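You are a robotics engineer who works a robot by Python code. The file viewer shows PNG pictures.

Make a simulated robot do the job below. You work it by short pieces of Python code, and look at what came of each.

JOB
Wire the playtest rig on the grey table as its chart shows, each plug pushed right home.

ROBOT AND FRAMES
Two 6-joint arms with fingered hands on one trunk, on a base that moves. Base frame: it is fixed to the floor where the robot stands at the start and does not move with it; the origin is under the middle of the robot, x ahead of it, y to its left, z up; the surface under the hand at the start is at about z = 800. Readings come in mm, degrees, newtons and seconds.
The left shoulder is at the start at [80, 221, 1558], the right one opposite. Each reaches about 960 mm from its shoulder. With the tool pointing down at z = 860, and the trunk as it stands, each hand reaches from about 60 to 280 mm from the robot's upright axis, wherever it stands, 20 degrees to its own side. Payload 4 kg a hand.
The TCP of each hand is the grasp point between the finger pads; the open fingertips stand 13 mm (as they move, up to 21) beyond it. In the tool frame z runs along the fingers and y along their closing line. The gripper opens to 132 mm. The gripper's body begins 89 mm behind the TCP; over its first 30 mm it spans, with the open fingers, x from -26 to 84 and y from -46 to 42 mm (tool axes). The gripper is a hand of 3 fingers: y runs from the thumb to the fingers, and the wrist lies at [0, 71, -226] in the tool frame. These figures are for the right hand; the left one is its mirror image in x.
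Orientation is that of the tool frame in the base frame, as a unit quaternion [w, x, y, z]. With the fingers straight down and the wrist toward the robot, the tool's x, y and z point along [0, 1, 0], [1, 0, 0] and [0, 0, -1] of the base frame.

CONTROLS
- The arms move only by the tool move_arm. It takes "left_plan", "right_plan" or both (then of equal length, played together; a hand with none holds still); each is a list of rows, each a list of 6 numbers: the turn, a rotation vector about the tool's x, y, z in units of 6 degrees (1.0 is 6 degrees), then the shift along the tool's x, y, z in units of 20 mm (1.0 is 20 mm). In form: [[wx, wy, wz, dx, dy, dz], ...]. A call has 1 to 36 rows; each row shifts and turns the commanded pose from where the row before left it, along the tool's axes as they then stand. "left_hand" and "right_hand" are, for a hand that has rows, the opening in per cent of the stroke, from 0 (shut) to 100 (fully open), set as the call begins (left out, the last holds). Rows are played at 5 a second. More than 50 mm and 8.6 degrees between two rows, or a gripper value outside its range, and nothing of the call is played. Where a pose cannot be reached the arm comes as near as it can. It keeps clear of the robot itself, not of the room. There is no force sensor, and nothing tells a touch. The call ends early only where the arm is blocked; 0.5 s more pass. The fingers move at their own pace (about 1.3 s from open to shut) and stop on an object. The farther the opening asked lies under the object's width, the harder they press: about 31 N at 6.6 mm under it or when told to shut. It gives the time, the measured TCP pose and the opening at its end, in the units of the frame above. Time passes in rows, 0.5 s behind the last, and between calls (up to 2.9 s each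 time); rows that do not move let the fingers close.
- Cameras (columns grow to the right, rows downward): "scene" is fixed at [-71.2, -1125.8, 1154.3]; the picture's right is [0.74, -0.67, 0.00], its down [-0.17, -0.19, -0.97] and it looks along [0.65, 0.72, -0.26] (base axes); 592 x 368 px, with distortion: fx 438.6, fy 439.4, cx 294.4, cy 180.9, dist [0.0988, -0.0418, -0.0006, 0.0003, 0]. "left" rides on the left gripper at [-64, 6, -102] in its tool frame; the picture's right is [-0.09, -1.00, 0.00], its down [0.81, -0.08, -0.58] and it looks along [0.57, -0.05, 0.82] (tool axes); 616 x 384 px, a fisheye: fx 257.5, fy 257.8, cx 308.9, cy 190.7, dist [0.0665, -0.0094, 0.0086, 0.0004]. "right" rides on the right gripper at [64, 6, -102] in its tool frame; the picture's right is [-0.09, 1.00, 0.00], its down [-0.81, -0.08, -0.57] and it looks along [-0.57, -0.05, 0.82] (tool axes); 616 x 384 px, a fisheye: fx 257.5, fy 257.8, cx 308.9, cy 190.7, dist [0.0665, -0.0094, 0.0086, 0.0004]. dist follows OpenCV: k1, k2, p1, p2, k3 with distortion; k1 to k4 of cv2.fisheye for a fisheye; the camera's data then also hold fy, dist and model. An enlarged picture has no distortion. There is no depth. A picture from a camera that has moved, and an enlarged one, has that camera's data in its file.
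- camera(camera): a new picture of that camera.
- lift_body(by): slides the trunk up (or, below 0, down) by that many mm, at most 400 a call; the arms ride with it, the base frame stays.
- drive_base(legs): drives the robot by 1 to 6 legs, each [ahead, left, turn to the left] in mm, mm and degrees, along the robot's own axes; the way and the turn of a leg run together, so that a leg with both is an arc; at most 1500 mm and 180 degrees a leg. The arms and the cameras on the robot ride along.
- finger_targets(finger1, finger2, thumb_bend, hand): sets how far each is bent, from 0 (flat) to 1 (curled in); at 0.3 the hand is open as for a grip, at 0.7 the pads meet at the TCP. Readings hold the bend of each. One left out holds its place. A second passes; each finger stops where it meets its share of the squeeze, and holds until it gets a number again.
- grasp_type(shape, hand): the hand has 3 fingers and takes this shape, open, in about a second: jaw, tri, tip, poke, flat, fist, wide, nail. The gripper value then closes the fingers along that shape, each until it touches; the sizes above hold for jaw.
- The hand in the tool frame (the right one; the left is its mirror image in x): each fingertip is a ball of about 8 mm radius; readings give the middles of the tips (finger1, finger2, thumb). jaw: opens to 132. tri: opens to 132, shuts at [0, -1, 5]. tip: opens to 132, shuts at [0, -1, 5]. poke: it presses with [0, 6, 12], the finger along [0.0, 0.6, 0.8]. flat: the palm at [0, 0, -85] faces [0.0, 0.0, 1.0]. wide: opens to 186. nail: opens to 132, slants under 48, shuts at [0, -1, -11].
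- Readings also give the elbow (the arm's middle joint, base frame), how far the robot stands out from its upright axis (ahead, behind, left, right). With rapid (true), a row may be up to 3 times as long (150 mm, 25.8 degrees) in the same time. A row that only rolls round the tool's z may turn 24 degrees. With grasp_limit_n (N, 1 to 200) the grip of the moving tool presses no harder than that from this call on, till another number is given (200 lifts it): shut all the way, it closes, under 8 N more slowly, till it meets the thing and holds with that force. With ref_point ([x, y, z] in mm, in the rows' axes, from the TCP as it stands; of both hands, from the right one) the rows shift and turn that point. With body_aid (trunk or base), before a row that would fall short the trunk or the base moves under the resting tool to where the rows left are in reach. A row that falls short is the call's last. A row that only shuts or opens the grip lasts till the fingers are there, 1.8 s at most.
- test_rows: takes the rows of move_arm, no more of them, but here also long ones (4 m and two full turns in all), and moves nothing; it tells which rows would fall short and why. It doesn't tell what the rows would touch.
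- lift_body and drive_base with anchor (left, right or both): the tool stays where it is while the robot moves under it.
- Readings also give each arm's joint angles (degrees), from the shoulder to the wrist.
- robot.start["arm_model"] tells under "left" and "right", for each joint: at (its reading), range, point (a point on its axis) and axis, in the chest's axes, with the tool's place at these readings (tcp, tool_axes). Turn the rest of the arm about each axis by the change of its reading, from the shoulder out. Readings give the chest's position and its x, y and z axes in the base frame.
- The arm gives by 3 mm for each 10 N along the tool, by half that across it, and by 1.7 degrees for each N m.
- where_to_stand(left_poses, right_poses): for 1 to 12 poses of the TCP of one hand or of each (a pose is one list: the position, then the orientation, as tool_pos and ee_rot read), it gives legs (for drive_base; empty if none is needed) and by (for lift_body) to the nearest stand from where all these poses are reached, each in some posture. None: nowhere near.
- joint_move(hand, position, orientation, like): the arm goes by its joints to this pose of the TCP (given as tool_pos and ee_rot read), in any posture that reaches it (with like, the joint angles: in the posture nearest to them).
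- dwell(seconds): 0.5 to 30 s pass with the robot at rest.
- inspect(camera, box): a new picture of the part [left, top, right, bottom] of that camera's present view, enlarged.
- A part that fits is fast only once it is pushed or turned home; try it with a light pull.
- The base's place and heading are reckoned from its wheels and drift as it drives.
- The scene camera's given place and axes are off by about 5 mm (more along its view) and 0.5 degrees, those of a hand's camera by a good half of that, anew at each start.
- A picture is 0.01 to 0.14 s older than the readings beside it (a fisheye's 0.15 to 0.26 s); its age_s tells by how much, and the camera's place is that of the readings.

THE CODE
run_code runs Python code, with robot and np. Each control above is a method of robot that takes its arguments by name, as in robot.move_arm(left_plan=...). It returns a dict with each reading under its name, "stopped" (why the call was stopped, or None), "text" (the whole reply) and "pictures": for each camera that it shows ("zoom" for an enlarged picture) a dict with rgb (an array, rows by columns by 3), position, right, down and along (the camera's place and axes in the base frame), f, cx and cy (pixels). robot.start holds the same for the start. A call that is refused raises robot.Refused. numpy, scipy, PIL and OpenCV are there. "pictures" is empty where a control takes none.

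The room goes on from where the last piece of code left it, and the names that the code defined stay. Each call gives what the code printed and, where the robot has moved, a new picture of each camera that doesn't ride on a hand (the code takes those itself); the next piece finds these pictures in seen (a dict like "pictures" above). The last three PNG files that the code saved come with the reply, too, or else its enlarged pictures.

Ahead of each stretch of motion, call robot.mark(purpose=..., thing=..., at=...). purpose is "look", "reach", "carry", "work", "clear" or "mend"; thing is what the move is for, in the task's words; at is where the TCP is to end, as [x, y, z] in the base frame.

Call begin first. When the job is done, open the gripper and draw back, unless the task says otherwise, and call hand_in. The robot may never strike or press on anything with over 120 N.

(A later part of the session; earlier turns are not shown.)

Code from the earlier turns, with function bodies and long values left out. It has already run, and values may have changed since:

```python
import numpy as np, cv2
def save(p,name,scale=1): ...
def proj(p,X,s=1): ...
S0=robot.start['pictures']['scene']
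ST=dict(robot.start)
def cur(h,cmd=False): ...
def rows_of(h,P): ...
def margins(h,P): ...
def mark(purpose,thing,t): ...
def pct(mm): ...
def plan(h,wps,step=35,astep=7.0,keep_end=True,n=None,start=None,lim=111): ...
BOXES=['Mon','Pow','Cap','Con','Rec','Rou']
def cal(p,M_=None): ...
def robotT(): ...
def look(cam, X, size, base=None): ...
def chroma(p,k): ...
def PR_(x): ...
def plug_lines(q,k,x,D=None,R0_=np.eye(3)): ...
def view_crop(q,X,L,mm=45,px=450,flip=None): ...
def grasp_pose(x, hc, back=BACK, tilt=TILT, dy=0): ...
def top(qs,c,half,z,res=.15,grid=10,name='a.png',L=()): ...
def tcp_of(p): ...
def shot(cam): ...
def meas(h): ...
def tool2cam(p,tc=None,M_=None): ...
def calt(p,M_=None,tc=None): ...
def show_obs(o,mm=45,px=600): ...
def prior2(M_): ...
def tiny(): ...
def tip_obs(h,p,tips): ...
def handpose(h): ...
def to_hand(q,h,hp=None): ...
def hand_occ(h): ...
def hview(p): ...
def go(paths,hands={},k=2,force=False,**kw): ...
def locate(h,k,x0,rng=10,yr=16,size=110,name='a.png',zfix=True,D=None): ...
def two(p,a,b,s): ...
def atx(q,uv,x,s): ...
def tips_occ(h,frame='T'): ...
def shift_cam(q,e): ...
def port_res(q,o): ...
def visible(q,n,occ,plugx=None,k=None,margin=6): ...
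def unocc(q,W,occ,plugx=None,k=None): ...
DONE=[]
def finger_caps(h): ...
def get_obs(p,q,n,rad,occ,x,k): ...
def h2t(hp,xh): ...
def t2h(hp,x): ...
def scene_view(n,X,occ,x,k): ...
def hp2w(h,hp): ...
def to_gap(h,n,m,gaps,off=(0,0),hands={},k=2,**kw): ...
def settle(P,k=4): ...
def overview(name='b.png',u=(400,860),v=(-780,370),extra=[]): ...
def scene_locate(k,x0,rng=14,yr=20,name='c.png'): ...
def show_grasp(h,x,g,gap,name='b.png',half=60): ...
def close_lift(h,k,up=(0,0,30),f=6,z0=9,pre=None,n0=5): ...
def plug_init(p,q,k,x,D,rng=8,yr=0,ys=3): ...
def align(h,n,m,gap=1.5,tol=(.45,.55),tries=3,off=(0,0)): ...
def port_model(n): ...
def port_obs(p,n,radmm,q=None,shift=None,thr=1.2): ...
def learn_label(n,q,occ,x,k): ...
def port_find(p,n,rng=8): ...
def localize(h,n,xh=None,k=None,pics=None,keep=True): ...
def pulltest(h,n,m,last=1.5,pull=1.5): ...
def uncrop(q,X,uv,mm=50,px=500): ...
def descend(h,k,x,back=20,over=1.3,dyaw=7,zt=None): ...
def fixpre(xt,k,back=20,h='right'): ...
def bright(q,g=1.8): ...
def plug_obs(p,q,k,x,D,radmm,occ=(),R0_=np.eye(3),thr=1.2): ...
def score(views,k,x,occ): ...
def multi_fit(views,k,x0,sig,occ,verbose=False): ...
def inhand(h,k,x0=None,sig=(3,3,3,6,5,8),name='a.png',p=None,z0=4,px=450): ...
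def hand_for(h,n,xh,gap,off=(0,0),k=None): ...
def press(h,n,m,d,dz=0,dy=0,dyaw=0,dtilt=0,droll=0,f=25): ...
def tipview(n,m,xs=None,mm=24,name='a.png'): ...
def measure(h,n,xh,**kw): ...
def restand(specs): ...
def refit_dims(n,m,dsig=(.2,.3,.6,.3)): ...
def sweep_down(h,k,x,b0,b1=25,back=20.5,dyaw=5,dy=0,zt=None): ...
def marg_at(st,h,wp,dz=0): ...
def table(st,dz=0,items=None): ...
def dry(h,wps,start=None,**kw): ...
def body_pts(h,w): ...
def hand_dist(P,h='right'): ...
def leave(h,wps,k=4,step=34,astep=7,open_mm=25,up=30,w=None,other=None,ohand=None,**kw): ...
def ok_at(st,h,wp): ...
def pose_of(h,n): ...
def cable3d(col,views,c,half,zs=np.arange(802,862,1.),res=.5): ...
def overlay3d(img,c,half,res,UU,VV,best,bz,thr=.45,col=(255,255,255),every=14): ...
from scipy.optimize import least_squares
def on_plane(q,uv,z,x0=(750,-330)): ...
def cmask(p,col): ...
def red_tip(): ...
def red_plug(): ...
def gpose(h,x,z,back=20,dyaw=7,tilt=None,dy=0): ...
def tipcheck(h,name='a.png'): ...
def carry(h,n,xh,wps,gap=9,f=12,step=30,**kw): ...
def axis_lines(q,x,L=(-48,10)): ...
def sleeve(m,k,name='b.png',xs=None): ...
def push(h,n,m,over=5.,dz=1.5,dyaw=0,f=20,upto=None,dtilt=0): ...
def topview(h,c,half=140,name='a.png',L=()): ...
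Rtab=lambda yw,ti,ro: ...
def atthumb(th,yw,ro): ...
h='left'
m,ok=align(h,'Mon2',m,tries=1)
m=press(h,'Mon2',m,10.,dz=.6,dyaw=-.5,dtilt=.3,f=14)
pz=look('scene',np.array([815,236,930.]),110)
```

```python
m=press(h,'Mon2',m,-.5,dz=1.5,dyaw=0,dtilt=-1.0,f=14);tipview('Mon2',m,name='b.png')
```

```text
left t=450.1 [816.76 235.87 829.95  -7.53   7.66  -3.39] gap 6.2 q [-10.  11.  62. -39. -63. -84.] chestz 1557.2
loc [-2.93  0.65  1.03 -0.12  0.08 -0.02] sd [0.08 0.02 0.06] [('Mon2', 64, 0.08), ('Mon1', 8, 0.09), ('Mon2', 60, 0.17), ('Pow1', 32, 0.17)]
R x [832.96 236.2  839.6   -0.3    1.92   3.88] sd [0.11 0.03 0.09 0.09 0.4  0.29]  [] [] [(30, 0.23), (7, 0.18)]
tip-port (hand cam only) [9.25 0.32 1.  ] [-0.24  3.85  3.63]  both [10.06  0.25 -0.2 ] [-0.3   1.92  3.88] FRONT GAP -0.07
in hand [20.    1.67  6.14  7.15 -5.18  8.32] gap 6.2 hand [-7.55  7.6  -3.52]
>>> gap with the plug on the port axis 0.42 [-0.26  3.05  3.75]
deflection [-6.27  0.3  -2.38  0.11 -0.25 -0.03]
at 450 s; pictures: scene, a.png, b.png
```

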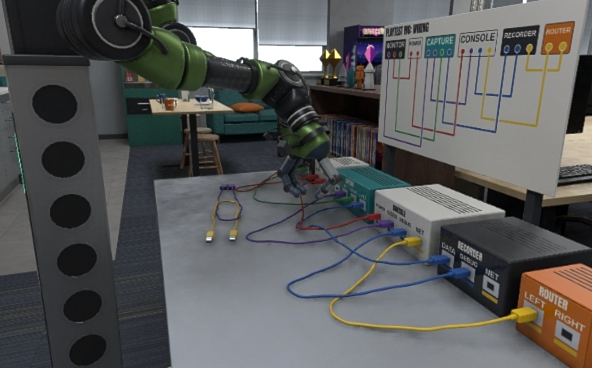

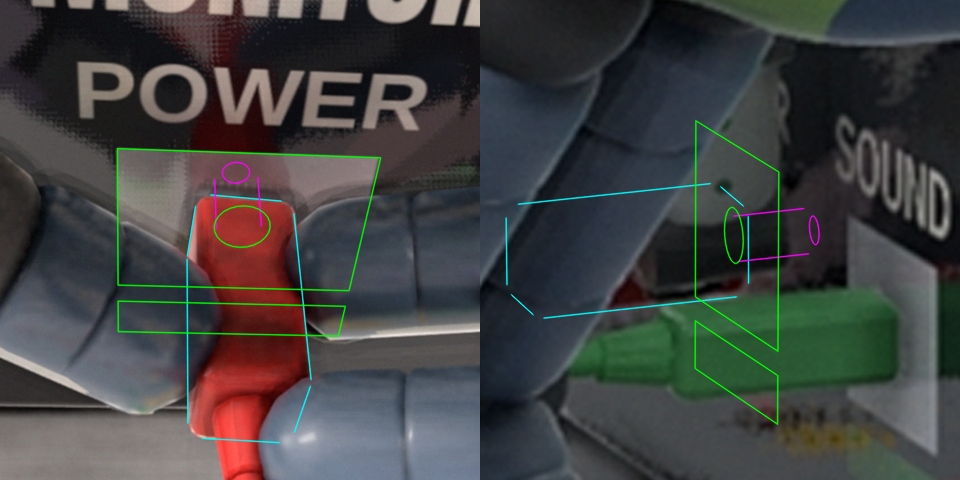

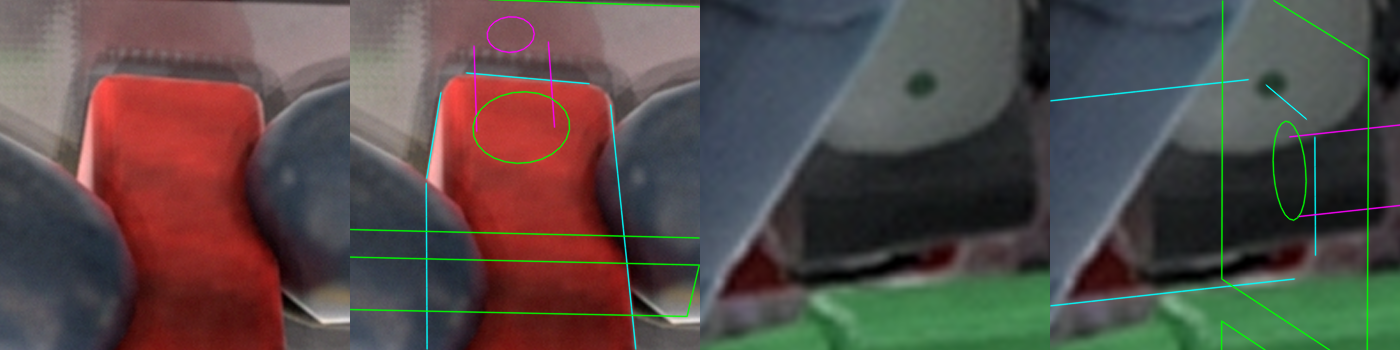

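```python
m=pulltest(h,'Mon2',m,last=1.8,pull=2);tipview('Mon2',m,name='b.png')
ps=overview('c.png',u=(400,860),v=(-780,370))
```

```text
left t=452.0 [814.33 237.59 830.22  -7.62   8.09  -3.48] gap 6.2 q [-10.  10.  63. -39. -63. -84.] chestz 1558.9
loc [-0.95 -0.7   0.69  0.02  0.11  0.  ] sd [0.08 0.02 0.06] [('Mon2', 66, 0.1), ('Mon1', 8, 0.07), ('Mon2', 61, 0.17), ('Pow1', 41, 0.16)]
R x [833.   236.26 839.57  -0.93   2.18   3.99] sd [0.11 0.03 0.09 0.09 0.39 0.28]  [] [] [(29, 0.18), (6, 0.08)]
tip-port (hand cam only) [10.04  0.21 -0.14] [-0.94  2.16  4.05]  both [10.1   0.21 -0.19] [-0.93  2.18  3.99] FRONT GAP -0.11
in hand [20.56  1.45  5.94  6.56 -5.34  8.36] gap 6.2 hand [-7.61  7.97 -3.48]
>>> gap with the plug on the port axis 0.47 [-0.98  2.88  3.77]
deflection [ 1.55  0.37 -0.07  0.04  0.12  0.01]
at 452 s; pictures: scene, a.png, b.png, c.png
```

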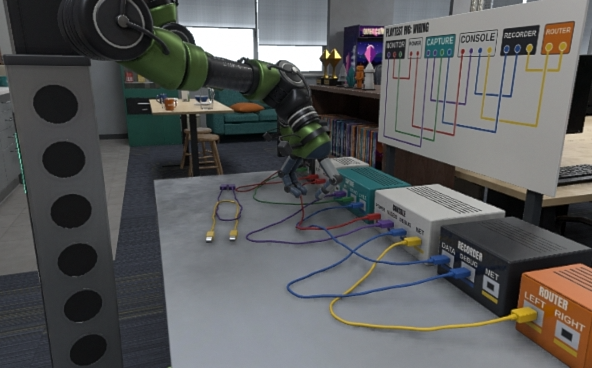

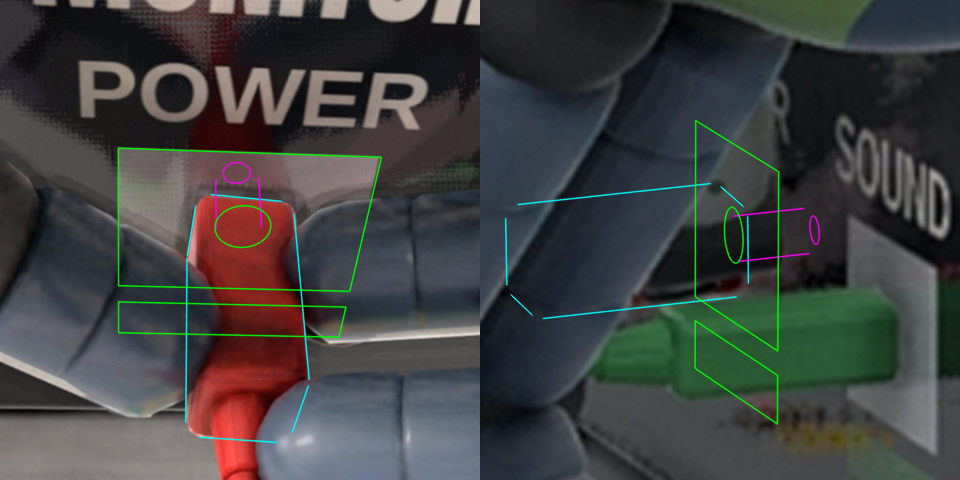

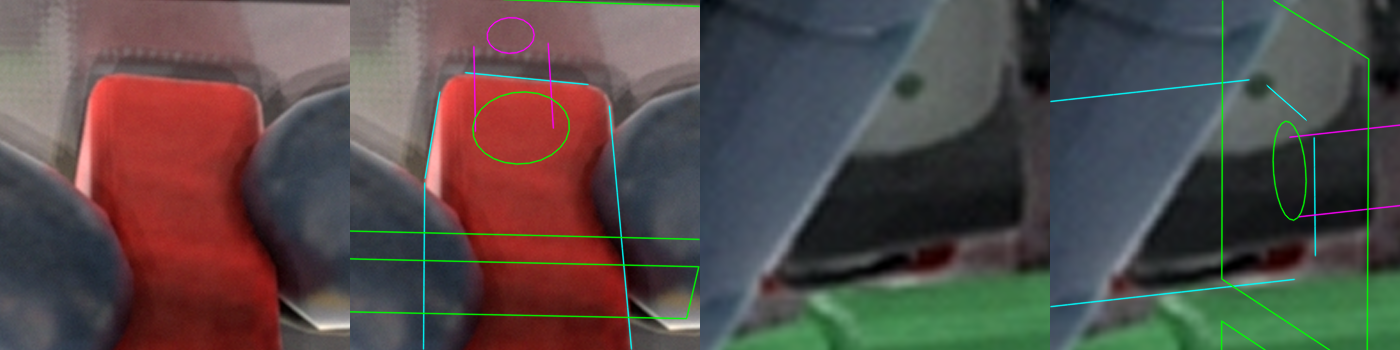

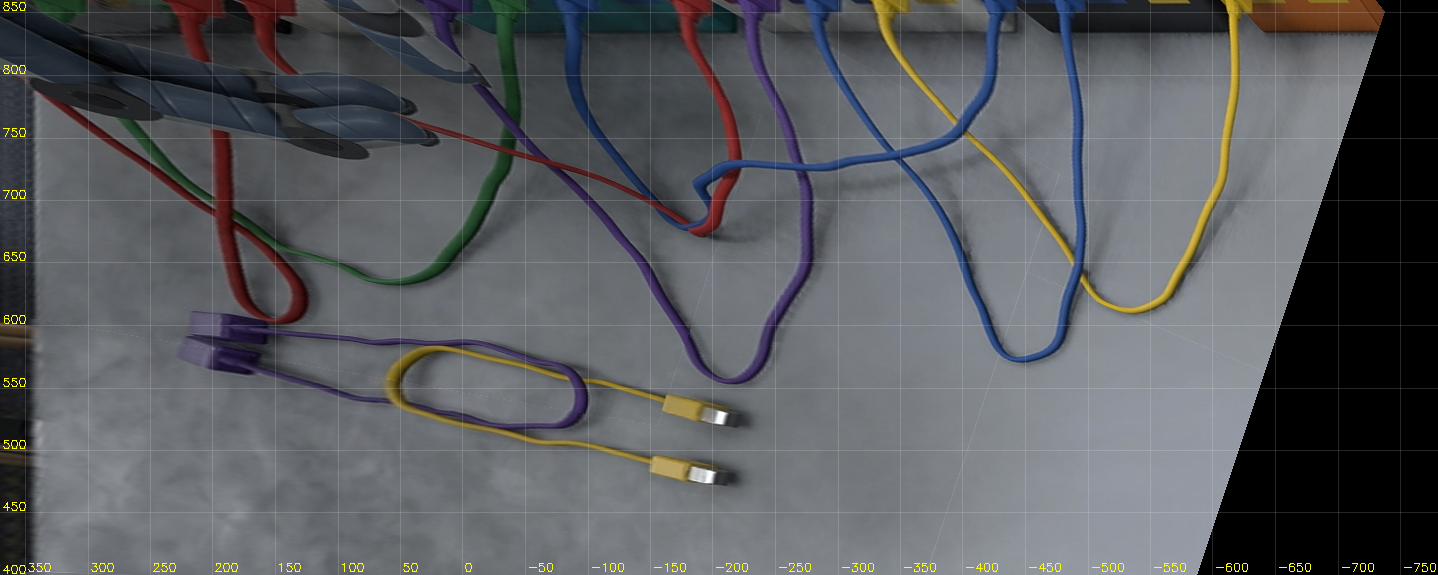

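```python
DONE.append('Mon2')
pz=look('scene',np.array([610,150,805.]),70);save(bright(pz,1.4),'a.png',2)
p=shot('right');save(bright(p,1.3),'b.png',2)
p=shot('left');save(bright(p,1.3),'c.png',2)
st=robotT()
GTILT=0
for v in (190,220,250):
    print(v,[np.round(a) for a in marg_at(st,'right',gpose('right',np.array([600,v,806,88,0,0]),798,19,3.5))])
print(BOXES)
```

```text
190 [array([-66.,  20.,  42., -43., -62., -81.]), np.float64(28.0), np.float64(324.0), np.float64(696.0)]
220 [array([-66.,  30.,  26., -46., -57., -75.]), np.float64(12.0), np.float64(348.0), np.float64(716.0)]
250 [array([0., 0., 0., 0., 0., 0.]), np.float64(-16.0), np.float64(372.0), np.float64(736.0)]
['Mon', 'Pow', 'Cap', 'Con', 'Rec', 'Rou']
at 452 s; pictures: a.png, b.png, c.png
```

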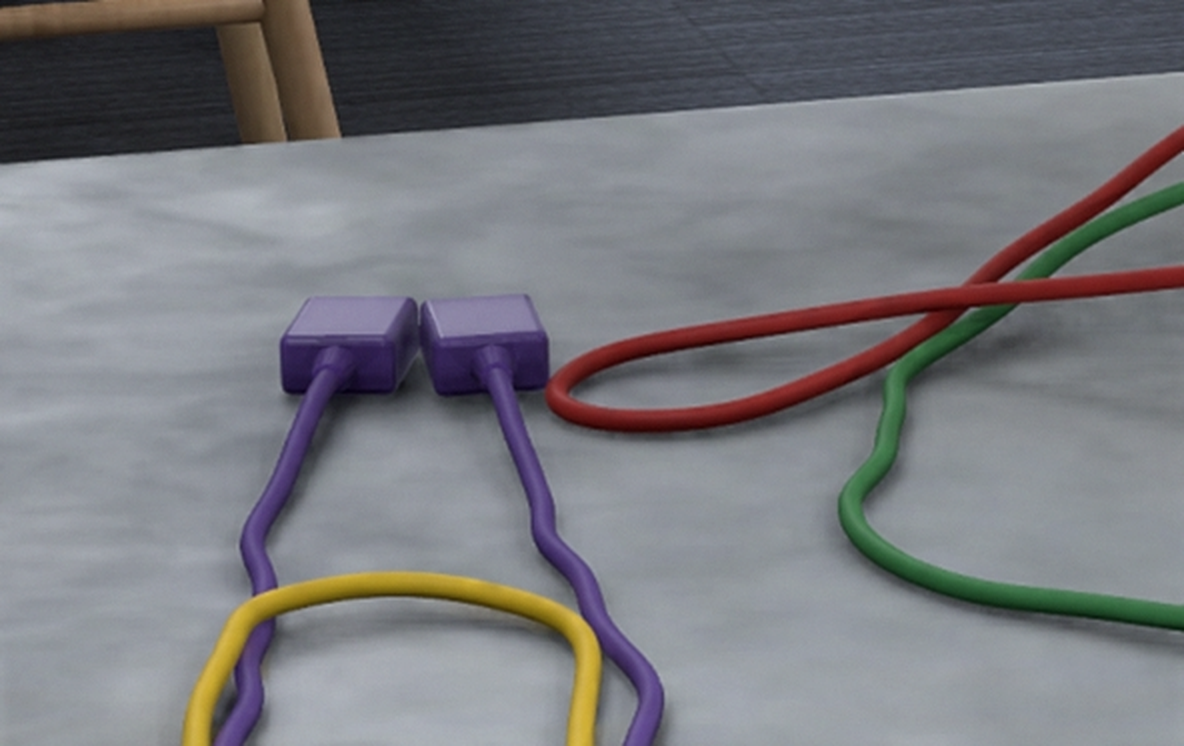

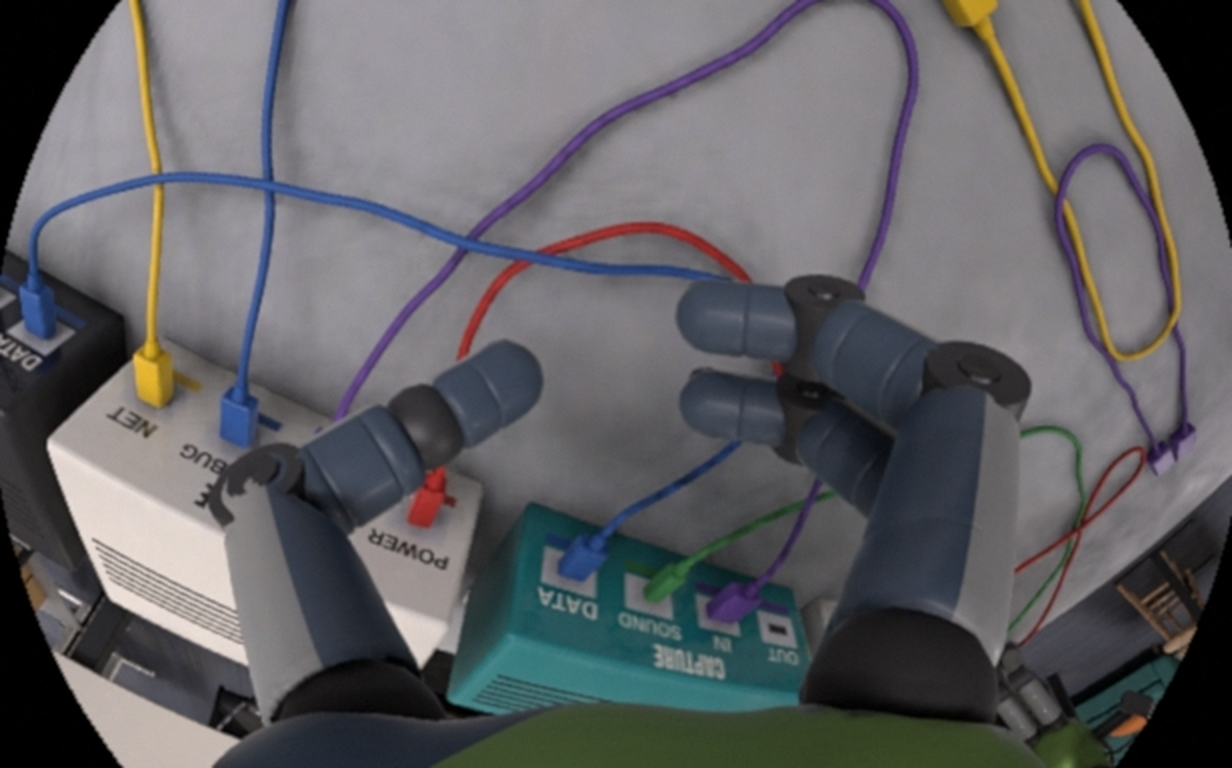

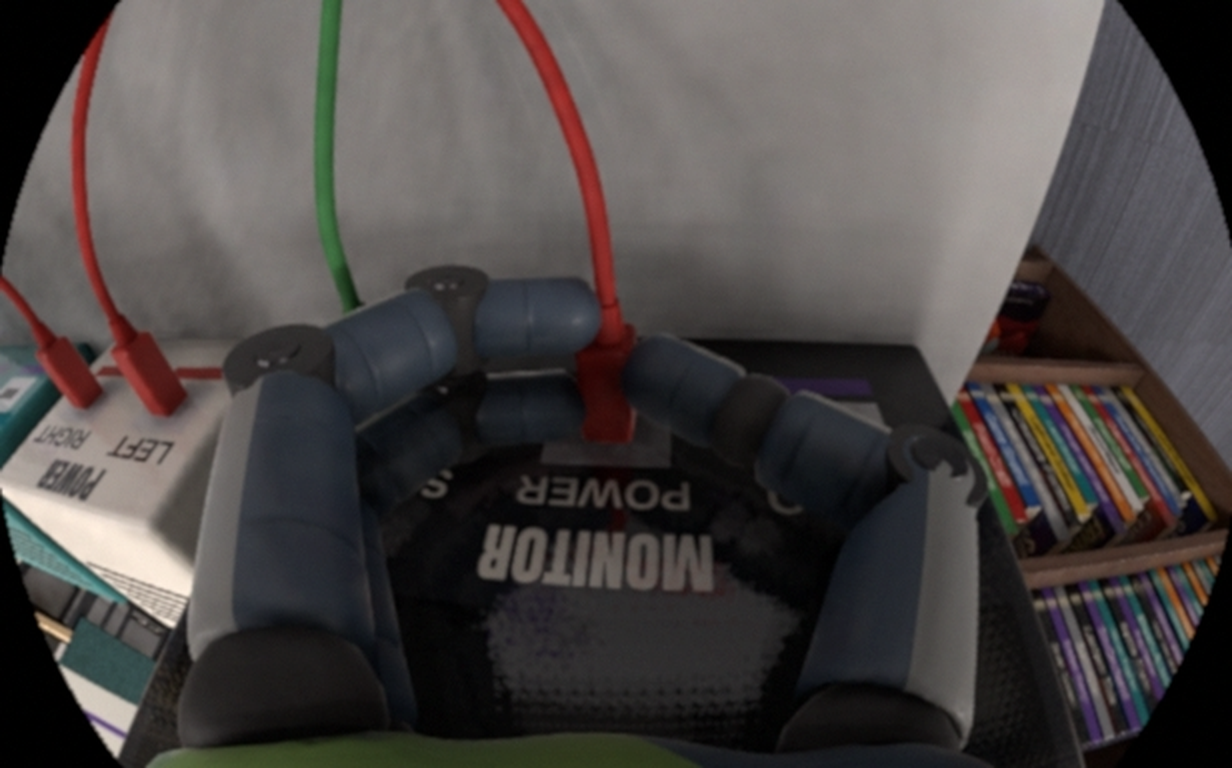

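```python
st=robotT()
q=cal(S0)
# chart board: right edge bottom / left edge etc. on vertical planes
print('scene cam',q['position'])
for nm,uv in (('board bottom right',(556,196)),('board top left',(384,26)),('board bottom left',(380,135))):
    for u in (1000,1050,1100,1150):
        r=least_squares(lambda a:proj(q,np.r_[u,a])[0]-uv,[0,1000]).x;print(nm,u,r.round(0))
import itertools
def bestori(X,h='right'):
    best=None
    for yw in range(-60,91,15):
        for ti in range(0,91,10):
            for ro in (-30,-15,0,15,30):
                qq,mg,r,d=marg_at(st,h,np.r_[X,yw,ti,ro])
                if mg>8 and r>300:
                    c=abs(yw)*.3+ti+abs(ro)
                    if best is None or c<best[0]: best=(c,yw,ti,ro,round(mg),round(r),qq.round(0))
    return best
for X in ([780,-330,1200],[760,-250,1270],[750,-150,1330],[700,-80,1400],[750,-80,1420],[880,-280,1230],[940,-365,1165],[850,-200,1300]):
    print(X,bestori(np.array(X,float)))
```

```text
scene cam [  378.96 -1059.15  1155.18]
board bottom right 1000 [-530.  943.]
board bottom right 1050 [-488.  926.]
board bottom right 1100 [-445.  909.]
board bottom right 1150 [-403.  892.]
board top left 1000 [  52. 1247.]
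board top left 1050 [ 142. 1254.]
board top left 1100 [ 231. 1261.]
board top left 1150 [ 321. 1269.]
board bottom left 1000 [ 40. 958.]
board bottom left 1050 [128. 942.]
board bottom left 1100 [217. 927.]
board bottom left 1150 [305. 911.]
[780, -330, 1200] (44.5, 15, 10, -30, 9, 379, array([  -9.,  -11.,  138.,  -74., -102., -117.]))
[760, -250, 1270] (87.0, 90, 60, 0, 10, 512, array([  49.,   -4.,  137.,   68.,  -99., -158.]))
[750, -150, 1330] (117.0, 90, 90, 0, 10, 457, array([  38.,  -16.,  137.,   81.,  -76., -147.]))
[700, -80, 1400] None
[750, -80, 1420] None
[880, -280, 1230] (28.0, 60, 10, 0, 10, 509, array([  14.,   12.,  133.,  -12., -105., -154.]))
[940, -365, 1165] (9.0, 30, 0, 0, 14, 616, array([  17.,   19.,  109.,  -33., -101., -138.]))
[850, -200, 1300] (43.5, 45, 0, -30, 13, 397, array([ -23.,   12.,  134.,  -72., -102., -146.]))
at 452 s; pictures: none, as the robot has not moved
```

```python
GTILT=0;GROLL=2.3
gR=np.array([559,158,828,76,0,0.])
PRr=plan('right',[[640,-120,885,52,0,0],[585,60,870,70,0,0],gR],step=34)
wl=[[755,255,880,5,5,-2],[715,300,895,25,3,-2]]
s0=cur('left',True);PLl=plan('left',[s0+[-16,0,40,0,0,0]]+wl,step=34,start=s0)
n=max(len(PRr),len(PLl))-1
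a=rows_of('right',PRr);b=rows_of('left',PLl)
print(robot.test_rows(right_plan=a+[[0.]*6]*(n-len(a)),left_plan=b+[[0.]*6]*(n-len(b)))['text'][:500])
mark('reach','purple plug',gR)
leave('left',wl,open_mm=29.8,w=11.7,other={'right':PRr})
topview('right',(580,175),70,'a.png')
pz=look('scene',np.array([825,210,840.]),50);save(bright(pz,1.5),'c.png',2)
```

```text
right 15 rows; margins [39, 37, 34, 32, 29, 27, 25, 24, 24, 24, 24, 25, 27, 30, 33, 34]
left 8 rows; margins [49, 49, 44, 39, 34, 30, 26, 24, 23]
right hand would fall short: row 13, 14, 15 (row 13: the arm would meet the other arm; short by 28.0 mm and 1.0 degrees; another posture of the arm reaches the last pose; with body_aid the robot looks for a place from which the rows are in reach)
left fingertips at the last pose, as now bent (base frame): [[762.0, -29.0, 905.0], [786.0, -30.0, 907.0], [773.0, -7.0, 907.0]]
right fingertips at the last pose, as now bent (base frame): [[545.0, -79.0, 839.0], [559.0, -60.0, 839.0], [589.0, -98.0, 8
left 8 rows; margins [49, 49, 44, 39, 34, 30, 26, 24, 23]
NOT MOVED: right hand would fall short: row 13, 14, 15 (row 13: the arm would meet the other arm; short by 28.0 mm and 1.0 degrees; another posture of the arm reaches the last pose; with body_aid the robot looks for a place from which the rows are in reach)
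left fingertips at the last pose, as now bent (base frame): [[762.0, -35.0, 905.0], [786.0, -35.0, 907.0], [773.0, 0.0, 906.0]]
right fingertips at the last pose, as now bent (base frame): [[545.0, -79.0, 839.0], [559.0, -60.0, 839.0], [589.0, -98.0, 840.0]]
Traceback (most recent call last):
  File "code228", line 10, in <module>
    leave('left',wl,open_mm=29.8,w=11.7,other={'right':PRr})
    ~~~~~^^^^^^^^^^^^^^^^^^^^^^^^^^^^^^^^^^^^^^^^^^^^^^^^^^^
  File "code117", line 11, in leave
    return go({h:P,**(other or {})},{h:pct(open_mm),**(ohand or {})},k=k,**kw)
  File "code41", line 5, in go
    if 'short' in tx and not force: print('NOT MOVED:',tx);raise SystemExit
                                                           ^^^^^^^^^^^^^^^^
SystemExit
at 454 s; pictures: scene
```

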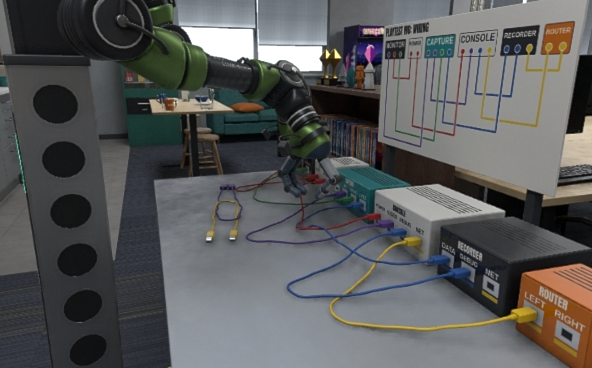

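```python
s0=cur('left',True);print(s0)
def both(Pl,Pr):
    a=rows_of('right',Pr);b=rows_of('left',Pl);n=max(len(a),len(b))
    return robot.test_rows(right_plan=a+[[0.]*6]*(n-len(a)),left_plan=b+[[0.]*6]*(n-len(b)))['text'].split('fingertips')[0][:300]
Ptest=np.vstack([PRr,np.linspace(gR,[559,158,798,76,0,0],3)[1:],np.linspace([559,158,798,76,0,0],[520,168,798,76,0,0],3)[1:],np.linspace([520,168,815,76,0,0],[600,176,815,92,0,2],4),[[600,176,798,92,0,2]]])
for e in ([700,360,895,35,0,0],[680,400,895,45,0,0],[650,440,900,50,0,0]):
    PLl=plan('left',[s0+[-3,0,9,0,0,0],s0+[-13,0,31,0,0,0],[752,275,885,8,5,-2],e],step=34,start=s0)
    print(e,both(PLl,Ptest))
```

```text
[810.23 238.61 841.03  -7.62   8.08  -3.48]
left 9 rows; margins [50, 47, 42, 38, 33, 29, 26, 23, 21, 20]
[700, 360, 895, 35, 0, 0] every row is in reach
left 
left 11 rows; margins [50, 48, 43, 38, 34, 31, 27, 24, 22, 20, 18, 18]
[680, 400, 895, 45, 0, 0] every row is in reach
left 
left 11 rows; margins [50, 47, 42, 37, 33, 29, 26, 23, 21, 20, 19, 18]
[650, 440, 900, 50, 0, 0] every row is in reach
left
at 454 s; pictures: scene
```

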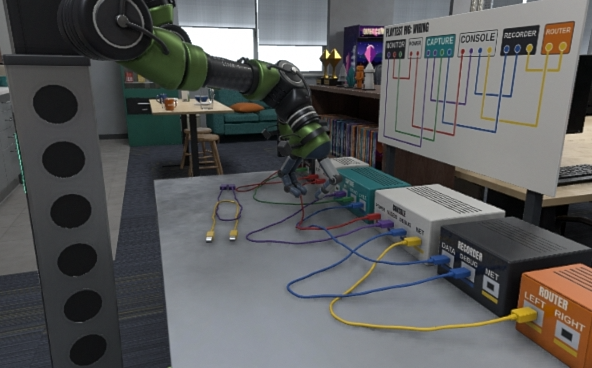

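```python
PLl=plan('left',[s0+[-3,0,9,0,0,0],s0+[-13,0,31,0,0,0],[752,275,885,8,5,-2],[695,372,895,38,0,0]],step=30,start=s0)
mark('reach','purple plug',gR)
go({'left':PLl,'right':PRr},{'left':pct(29.8)},k=4)
topview('right',(580,175),70,'a.png')
pz=look('scene',np.array([825,210,840.]),50);save(bright(pz,1.5),'c.png',2)
```

```text
left 10 rows; margins [50, 48, 44, 39, 35, 31, 27, 24, 22, 20, 19]
left t=458.3 [696.29 369.26 892.87  37.82   0.05   0.18] gap 29.5 q [  8.   6.  79. -39. -96. -75.] chestz 1557.9
right t=458.3 [556.03 155.83 826.46  76.33  -0.02   0.18] gap 29.4 q [-73.  16.  54. -40. -81. -69.] chestz 1557.9
at 458 s; pictures: scene, a.png, c.png
```

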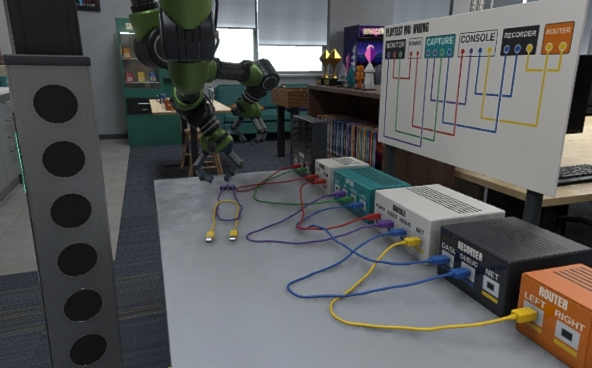

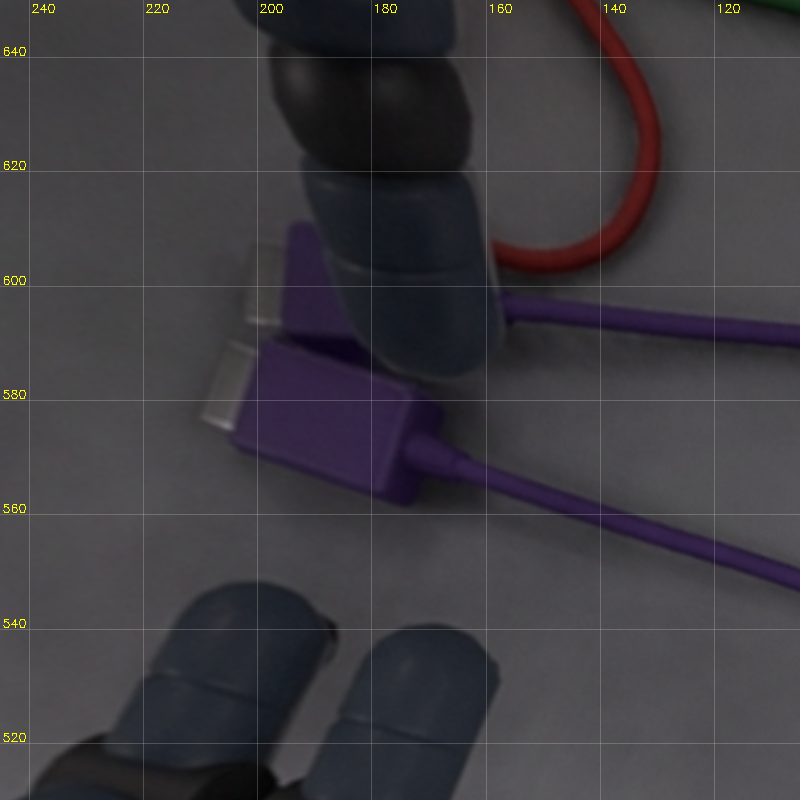

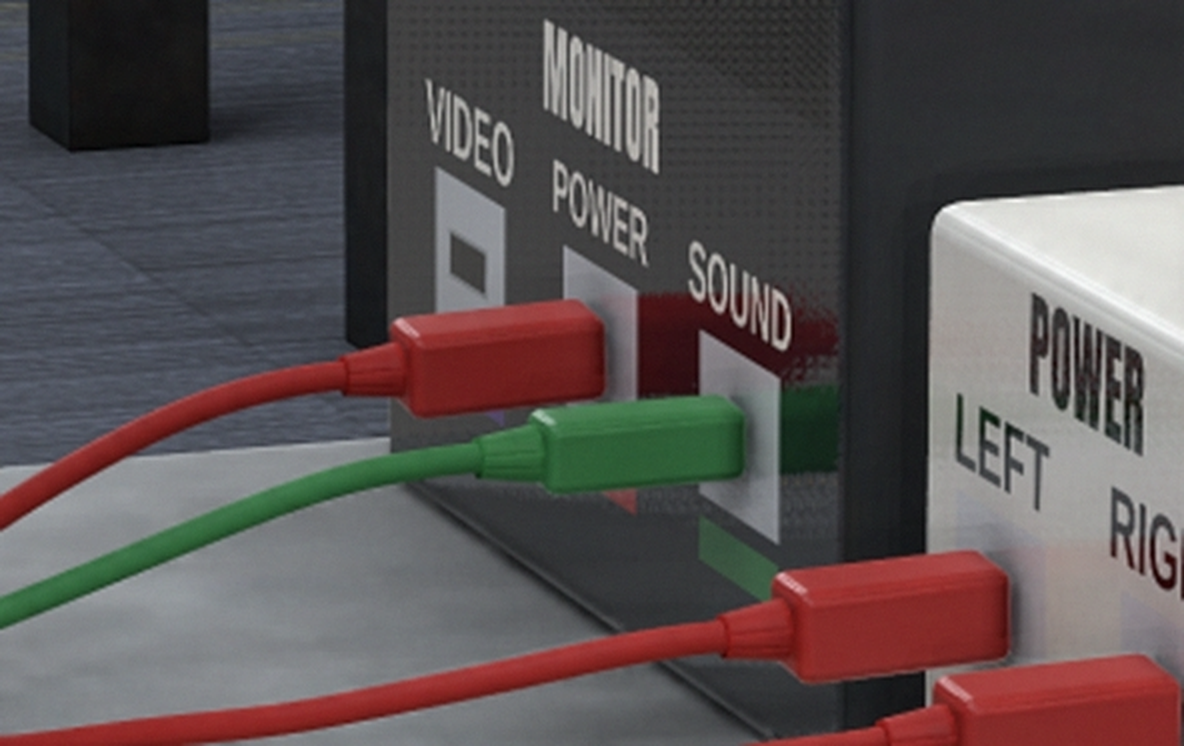

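```python
h='right';a=np.array([558,157.5,798.2,76,0,3.5]);d=np.array([-.985,.17,0,0,0,0])
P1=plan(h,[a+[0,0,12,0,0,0],a],step=10)
gH=gpose(h,np.array([600.5,191,806,88,0,0]),826,19,3.5)
P2=np.array([a+d*s for s in (6,16,27,38,46,49)])
P3=plan(h,[a+d*44+[0,0,9,1,0,0],a+d*34+[0,0,22,3,0,0],[565,170,828,86,0,2.3],gH],step=16,start=P2[-1])
P=np.vstack([P1,P2,P3[1:]])
mark('work','purple plug (ease its twin aside)',P2[-1])
go({h:np.vstack([P1,P2])},k=0)
mark('reach','purple plug',gH)
go({h:P3},k=3)
x,im=locate(h,'P',[600.5,191,806,88,0,0],6,8);print(x)
show_grasp(h,x,gpose(h,x,798,19,3.5),29.8,half=80)
pz=look('scene',np.array([580,150,805.]),70);save(bright(pz,1.4),'c.png',2)
```

```text
right 5 rows; margins [34, 35, 37, 35, 33, 32]
right 8 rows; margins [29, 31, 32, 34, 35, 37, 39, 40, 40]
right t=460.8 [507.77 166.98 799.99  75.84   0.05   3.2 ] gap 30.0 q [-77.  21.  42. -36. -77. -62.] chestz 1558.0
right t=463.1 [597.82 173.09 826.02  91.21   0.07   2.32] gap 30.0 q [-67.  16.  53. -41. -67. -85.] chestz 1558.0
P x [598.29 191.67 806.49  85.18  -0.72  -0.11] sd [0.03 0.06 0.1  0.08 0.38 0.31]  [] [] [(78, 0.14)]
[598.29 191.67 806.49  85.18  -0.72  -0.11]
at 463 s; pictures: scene, a.png, b.png, c.png
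```

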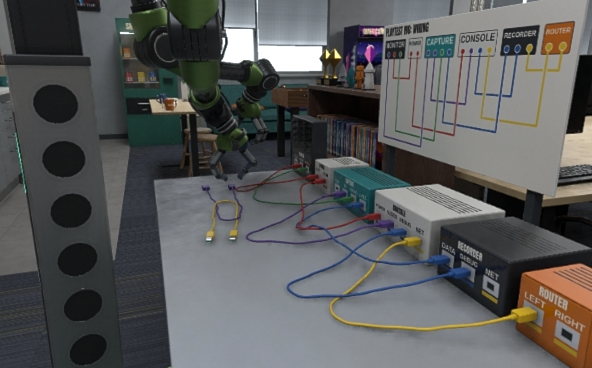

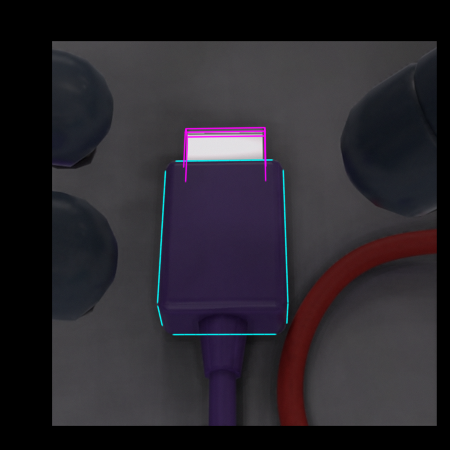

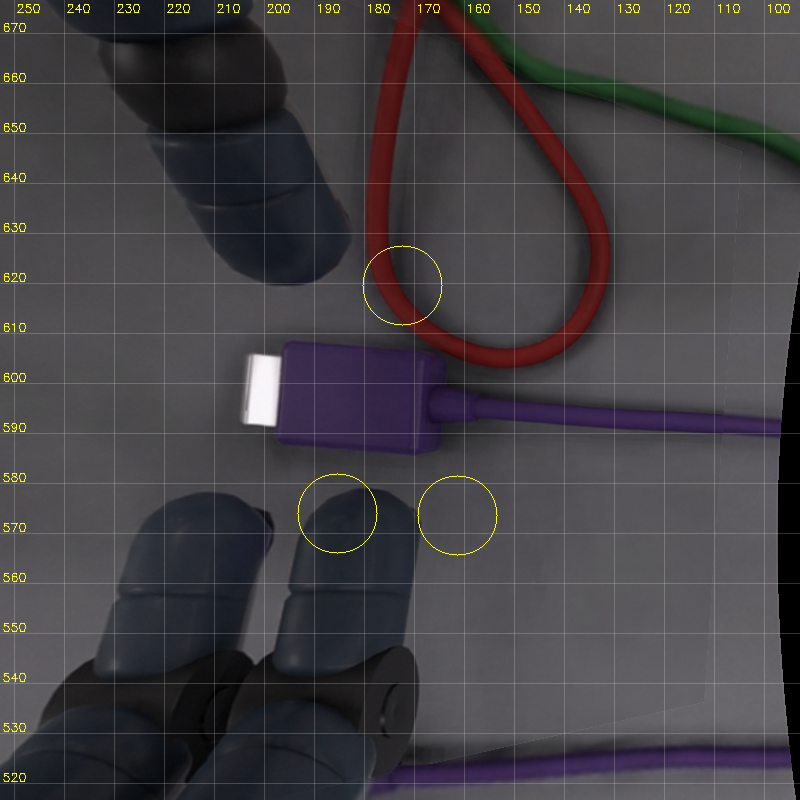

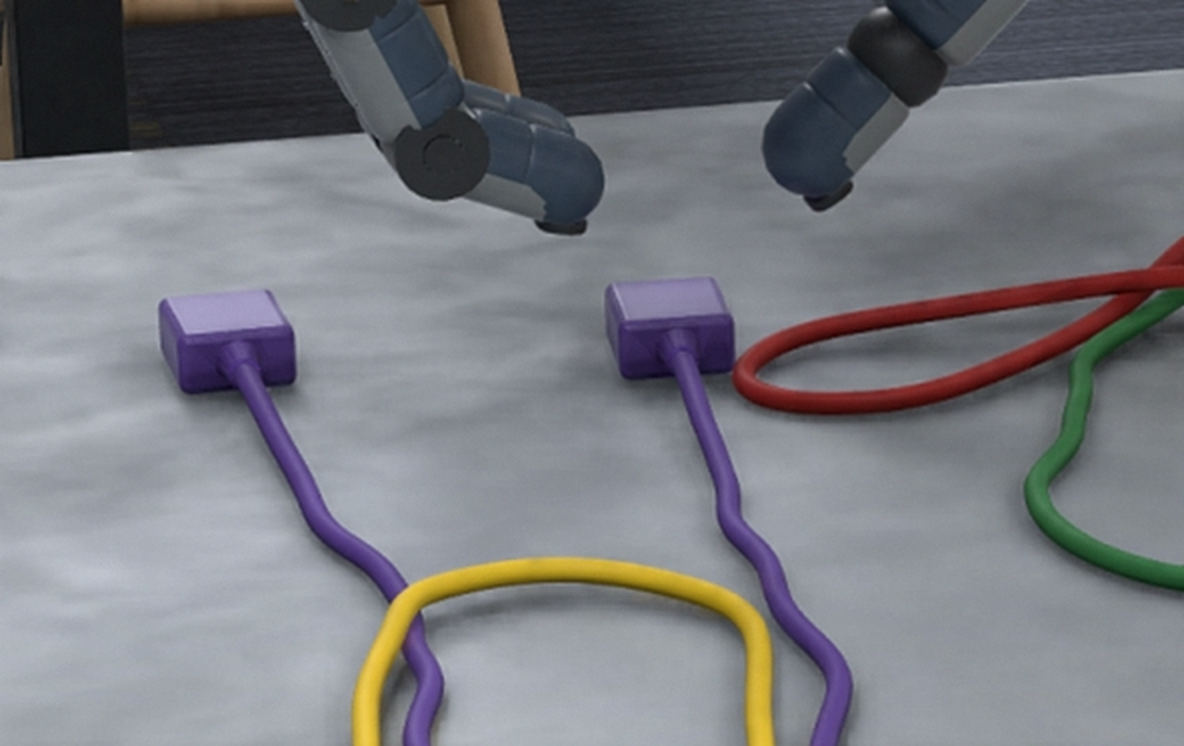

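```python
GROLL=1.8;xP=x
mark('reach','purple plug',gpose(h,xP,798,19.5,3.5))
xt=sweep_down(h,'P',xP,b0=1.5,b1=26,back=19.5,dyaw=3.5,zt=800.7);print(xt,ST['right_fingertips'])
```

```text
right 5 rows; margins [40, 37, 32, 26, 22, 20]
right t=465.8 [597.03 173.09 798.71  88.52  -0.23   1.77] gap 30.0 q [-67.  21.  41. -43. -64. -77.] chestz 1558.0
[73] [19.35 -0.73  7.75 -3.43 -0.62 -1.71]
table in hand 2.3479225703715567
[19.35 -0.73  7.75 -3.43 -0.62 -1.71] [[11.6, 22.9, -11.0], [-11.8, 23.3, -11.6], [-0.3, -23.0, -12.5]]
at 466 s; pictures: scene, c.png
```

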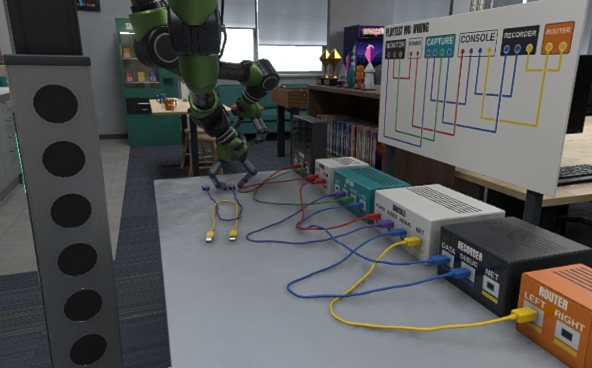

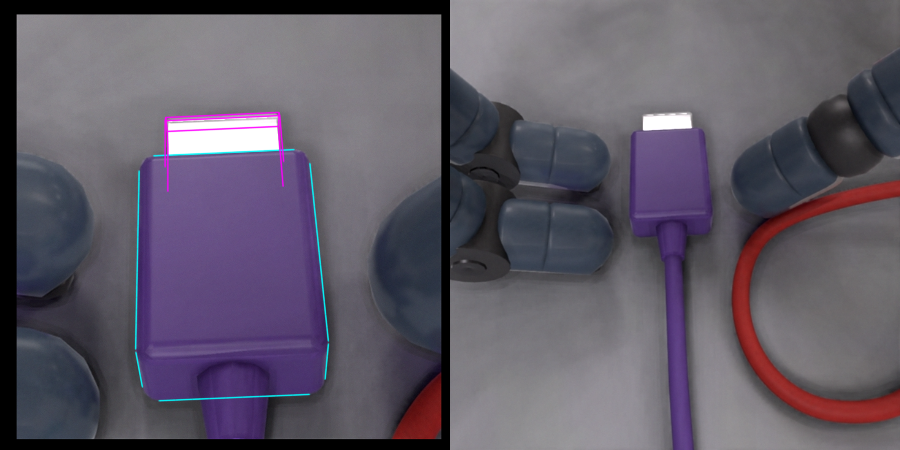

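```python
xh=close_lift('right','P',up=(-2,-10,34),f=6,z0=8.5);print(xh)
```

```text
right t=468.6 [595.97 162.35 832.12  88.55  -0.3    1.87] gap 15.4 q [-67.  14.  57. -40. -71. -85.] chestz 1558.0
[[12.2, 14.9, -11.3], [-12.3, 15.0, -11.1], [0.3, -17.0, -12.4]]
[39] [19.54 -1.75  7.58 -3.67  0.33 -1.99]
[19.54 -1.75  7.58 -3.67  0.33 -1.99]
at 469 s; pictures: scene, a.png
```

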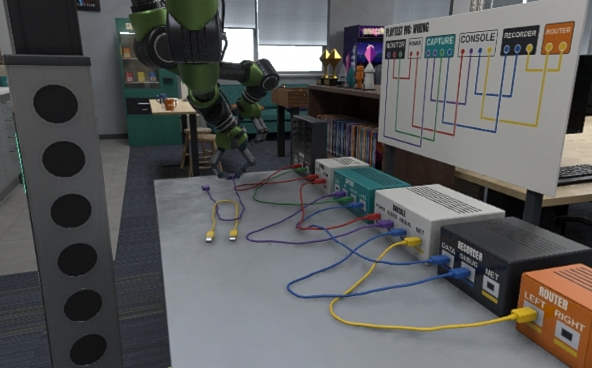

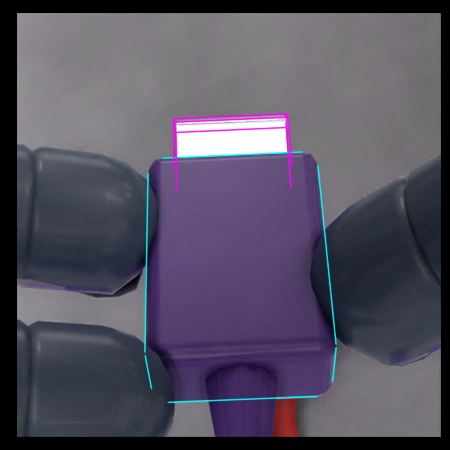

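```python
h='right'
for wps in ([[625,70,950,65,5,0],[690,-70,1060,35,15,-5],[745,-200,1150,10,25,-10],[785,-300,1215,0,35,-10]],
            [[625,70,950,65,5,0],[690,-70,1060,45,10,-5],[750,-200,1150,30,15,-10],[795,-300,1215,20,20,-15]],
            [[625,70,950,65,5,0],[690,-70,1060,25,15,-5],[745,-200,1150,-10,35,-5],[785,-300,1215,-25,50,0]]):
    P=plan(h,wps,step=32,keep_end=False,lim=106);print(P[::4].round(0),P[-1].round(0))
    print(np.array([x[0] for x in margins(h,P)])[::4].round(0))
    print(robot.test_rows(right_plan=rows_of(h,P)[:36])['text'][:250])
```

```text
right 22 rows; margins [41, 40, 34, 29, 24, 20, 16, 13, 10, 9, 9, 9, 9, 9, 9, 8, 5, 4, 2, 1, 0, 0, -1]
[[ 596.  162.  832.   89.   -0.    2.]
 [ 615.   99.  919.   72.    3.    1.]
 [ 650.   13.  999.   52.    9.   -2.]
 [ 694.  -80. 1067.   33.   23.   -2.]
 [ 735. -175. 1134.   12.   35.   -2.]
 [ 774. -273. 1198.    2.   35.   -9.]] [ 785. -300. 1215.   -0.   35.  -10.]
[[ -66.   14.   58.  -40.  -71.  -85.]
 [ -63.    2.   89.  -39.  -91.  -84.]
 [ -56.   -8.  112.  -44. -105.  -80.]
 [ -46.  -20.  130.  -49. -106.  -70.]
 [ -33.  -25.  142.  -56. -106.  -65.]
 [ -13.  -18.  147.  -61. -105.  -85.]]
right hand would fall short: row 21, 22 (row 21: joint 3 at its end (1 is at the shoulder); short by 25.0 mm and 2.0 degrees; no clear posture reaches the last pose from here; it does with the base 0.0 mm ahead and 100.0 to the left; it does with the
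right 22 rows; margins [41, 40, 34, 29, 24, 20, 16, 13, 11, 10, 9, 9, 9, 9, 9, 9, 7, 5, 3, 2, 1, 0, 0]
[[ 596.  162.  832.   89.   -0.    2.]
 [ 615.   98.  919.   71.    4.    1.]
 [ 650.   12. 1000.   56.    7.   -2.]
 [ 695.  -81. 1068.   43.   13.   -5.]
 [ 739. -176. 1134.   32.   15.   -9.]
 [ 783. -273. 1198.   23.   19.  -14.]] [ 795. -300. 1215.   20.   20.  -15.]
[[ -66.   14.   58.  -40.  -71.  -85.]
 [ -63.    1.   89.  -40.  -91.  -84.]
 [ -56.   -8.  112.  -44. -104.  -84.]
 [ -44.  -16.  129.  -49. -106.  -89.]
 [ -27.  -17.  140.  -53. -106. -101.]
 [  -7.  -13.  146.  -53. -101. -114.]]
right hand would fall short: row 22 (row 22: joint 3 at its end (1 is at the shoulder); short by 11.0 mm and 1.0 degrees; no clear posture reaches the last pose from here; it does with the base 0.0 mm ahead and 100.0 to the left; it does with the too
right 25 rows; margins [41, 40, 34, 29, 24, 19, 15, 11, 10, 10, 9, 9, 9, 9, 9, 9, 9, 9, 7, 5, 4, 3, 2, 2, 1, 1]
[[ 596.  162.  832.   89.   -0.    2.]
 [ 616.   96.  922.   72.    3.    1.]
 [ 647.   19.  995.   50.   11.   -1.]
 [ 670.  -28. 1029.   37.   20.    1.]
 [ 706. -107. 1087.   15.   35.    9.]
 [ 743. -196. 1147.   -7.   50.   18.]
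 [ 781. -291. 1209.  -23.   60.   15.]] [ 785. -300. 1215.  -24.   61.   14.]
[[ -66.   14.   58.  -40.  -71.  -85.]
 [ -63.    1.   90.  -40.  -91.  -85.]
 [ -57.   -8.  111.  -44. -105.  -77.]
 [ -52.  -16.  122.  -45. -106.  -66.]
 [ -43.  -26.  135.  -46. -106.  -48.]
 [ -32.  -31.  143.  -51. -106.  -28.]
 [ -17.  -27.  146.  -61. -106.  -32.]]
every row is in reach
right fingertips at the last pose, as now bent (base frame): [[600.0, -573.0, 1213.0], [604.0, -585.0, 1233.0], [579.0, -600.0, 1215.0]]
at 469 s; pictures: scene
```

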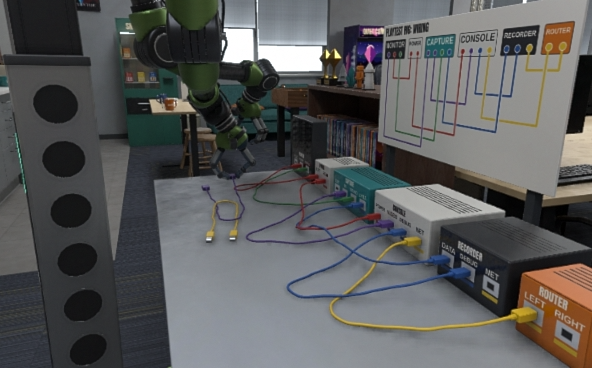

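```python
w1=[[630,75,945,65,5,0],[710,-55,1045,40,12,-5],[770,-160,1112,22,18,-8],[805,-235,1155,12,22,-10]]
w2=[[840,-305,1198,5,26,-10],[860,-440,1160,-5,18,-8]]
P=plan(h,w1+w2,step=32,keep_end=False,lim=107);print(P[::4].round(0),P[-1].round(0))
tx=robot.test_rows(right_plan=rows_of(h,P)[:36])['text'];print(tx[:250])
if 'short' not in tx:
    P=plan(h,w1,step=30,keep_end=False,lim=107)
    mark('carry','purple plug (draw its cable out from under the yellow one)',P[-1])
    go({h:P},{h:0},grasp_limit_n=9,k=3)
    pz=look('scene',np.array([560,30,830.]),130);save(bright(pz,1.4),'c.png',2)
```

```text
right 27 rows; margins [41, 40, 34, 29, 24, 20, 16, 14, 12, 10, 9, 8, 8, 8, 8, 8, 8, 8, 8, 9, 9, 9, 10, 11, 14, 15, 16, 16]
[[ 596.  162.  832.   89.   -0.    2.]
 [ 619.   99.  919.   71.    4.    1.]
 [ 665.   14.  996.   53.    8.   -2.]
 [ 723.  -76. 1059.   36.   15.   -5.]
 [ 776. -172. 1119.   20.   21.   -8.]
 [ 824. -268. 1181.    8.   24.  -10.]
 [ 856. -382. 1188.   -1.   23.   -9.]] [ 860. -440. 1160.   -5.   18.   -8.]
every row is in reach
right fingertips at the last pose, as now bent (base frame): [[607.0, -732.0, 1163.0], [628.0, -742.0, 1171.0], [602.0, -765.0, 1172.0]]
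right 21 rows; margins [41, 40, 35, 30, 25, 21, 18, 15, 13, 11, 10, 9, 8, 8, 8, 8, 8, 8, 8, 8, 8, 9]
right t=474.1 [ 804.94 -235.   1153.87   12.27   22.23  -10.22] gap 14.4 q [ -14.  -11.  136.  -57. -106.  -95.] chestz 1558.1
at 474 s; pictures: scene, c.png
```

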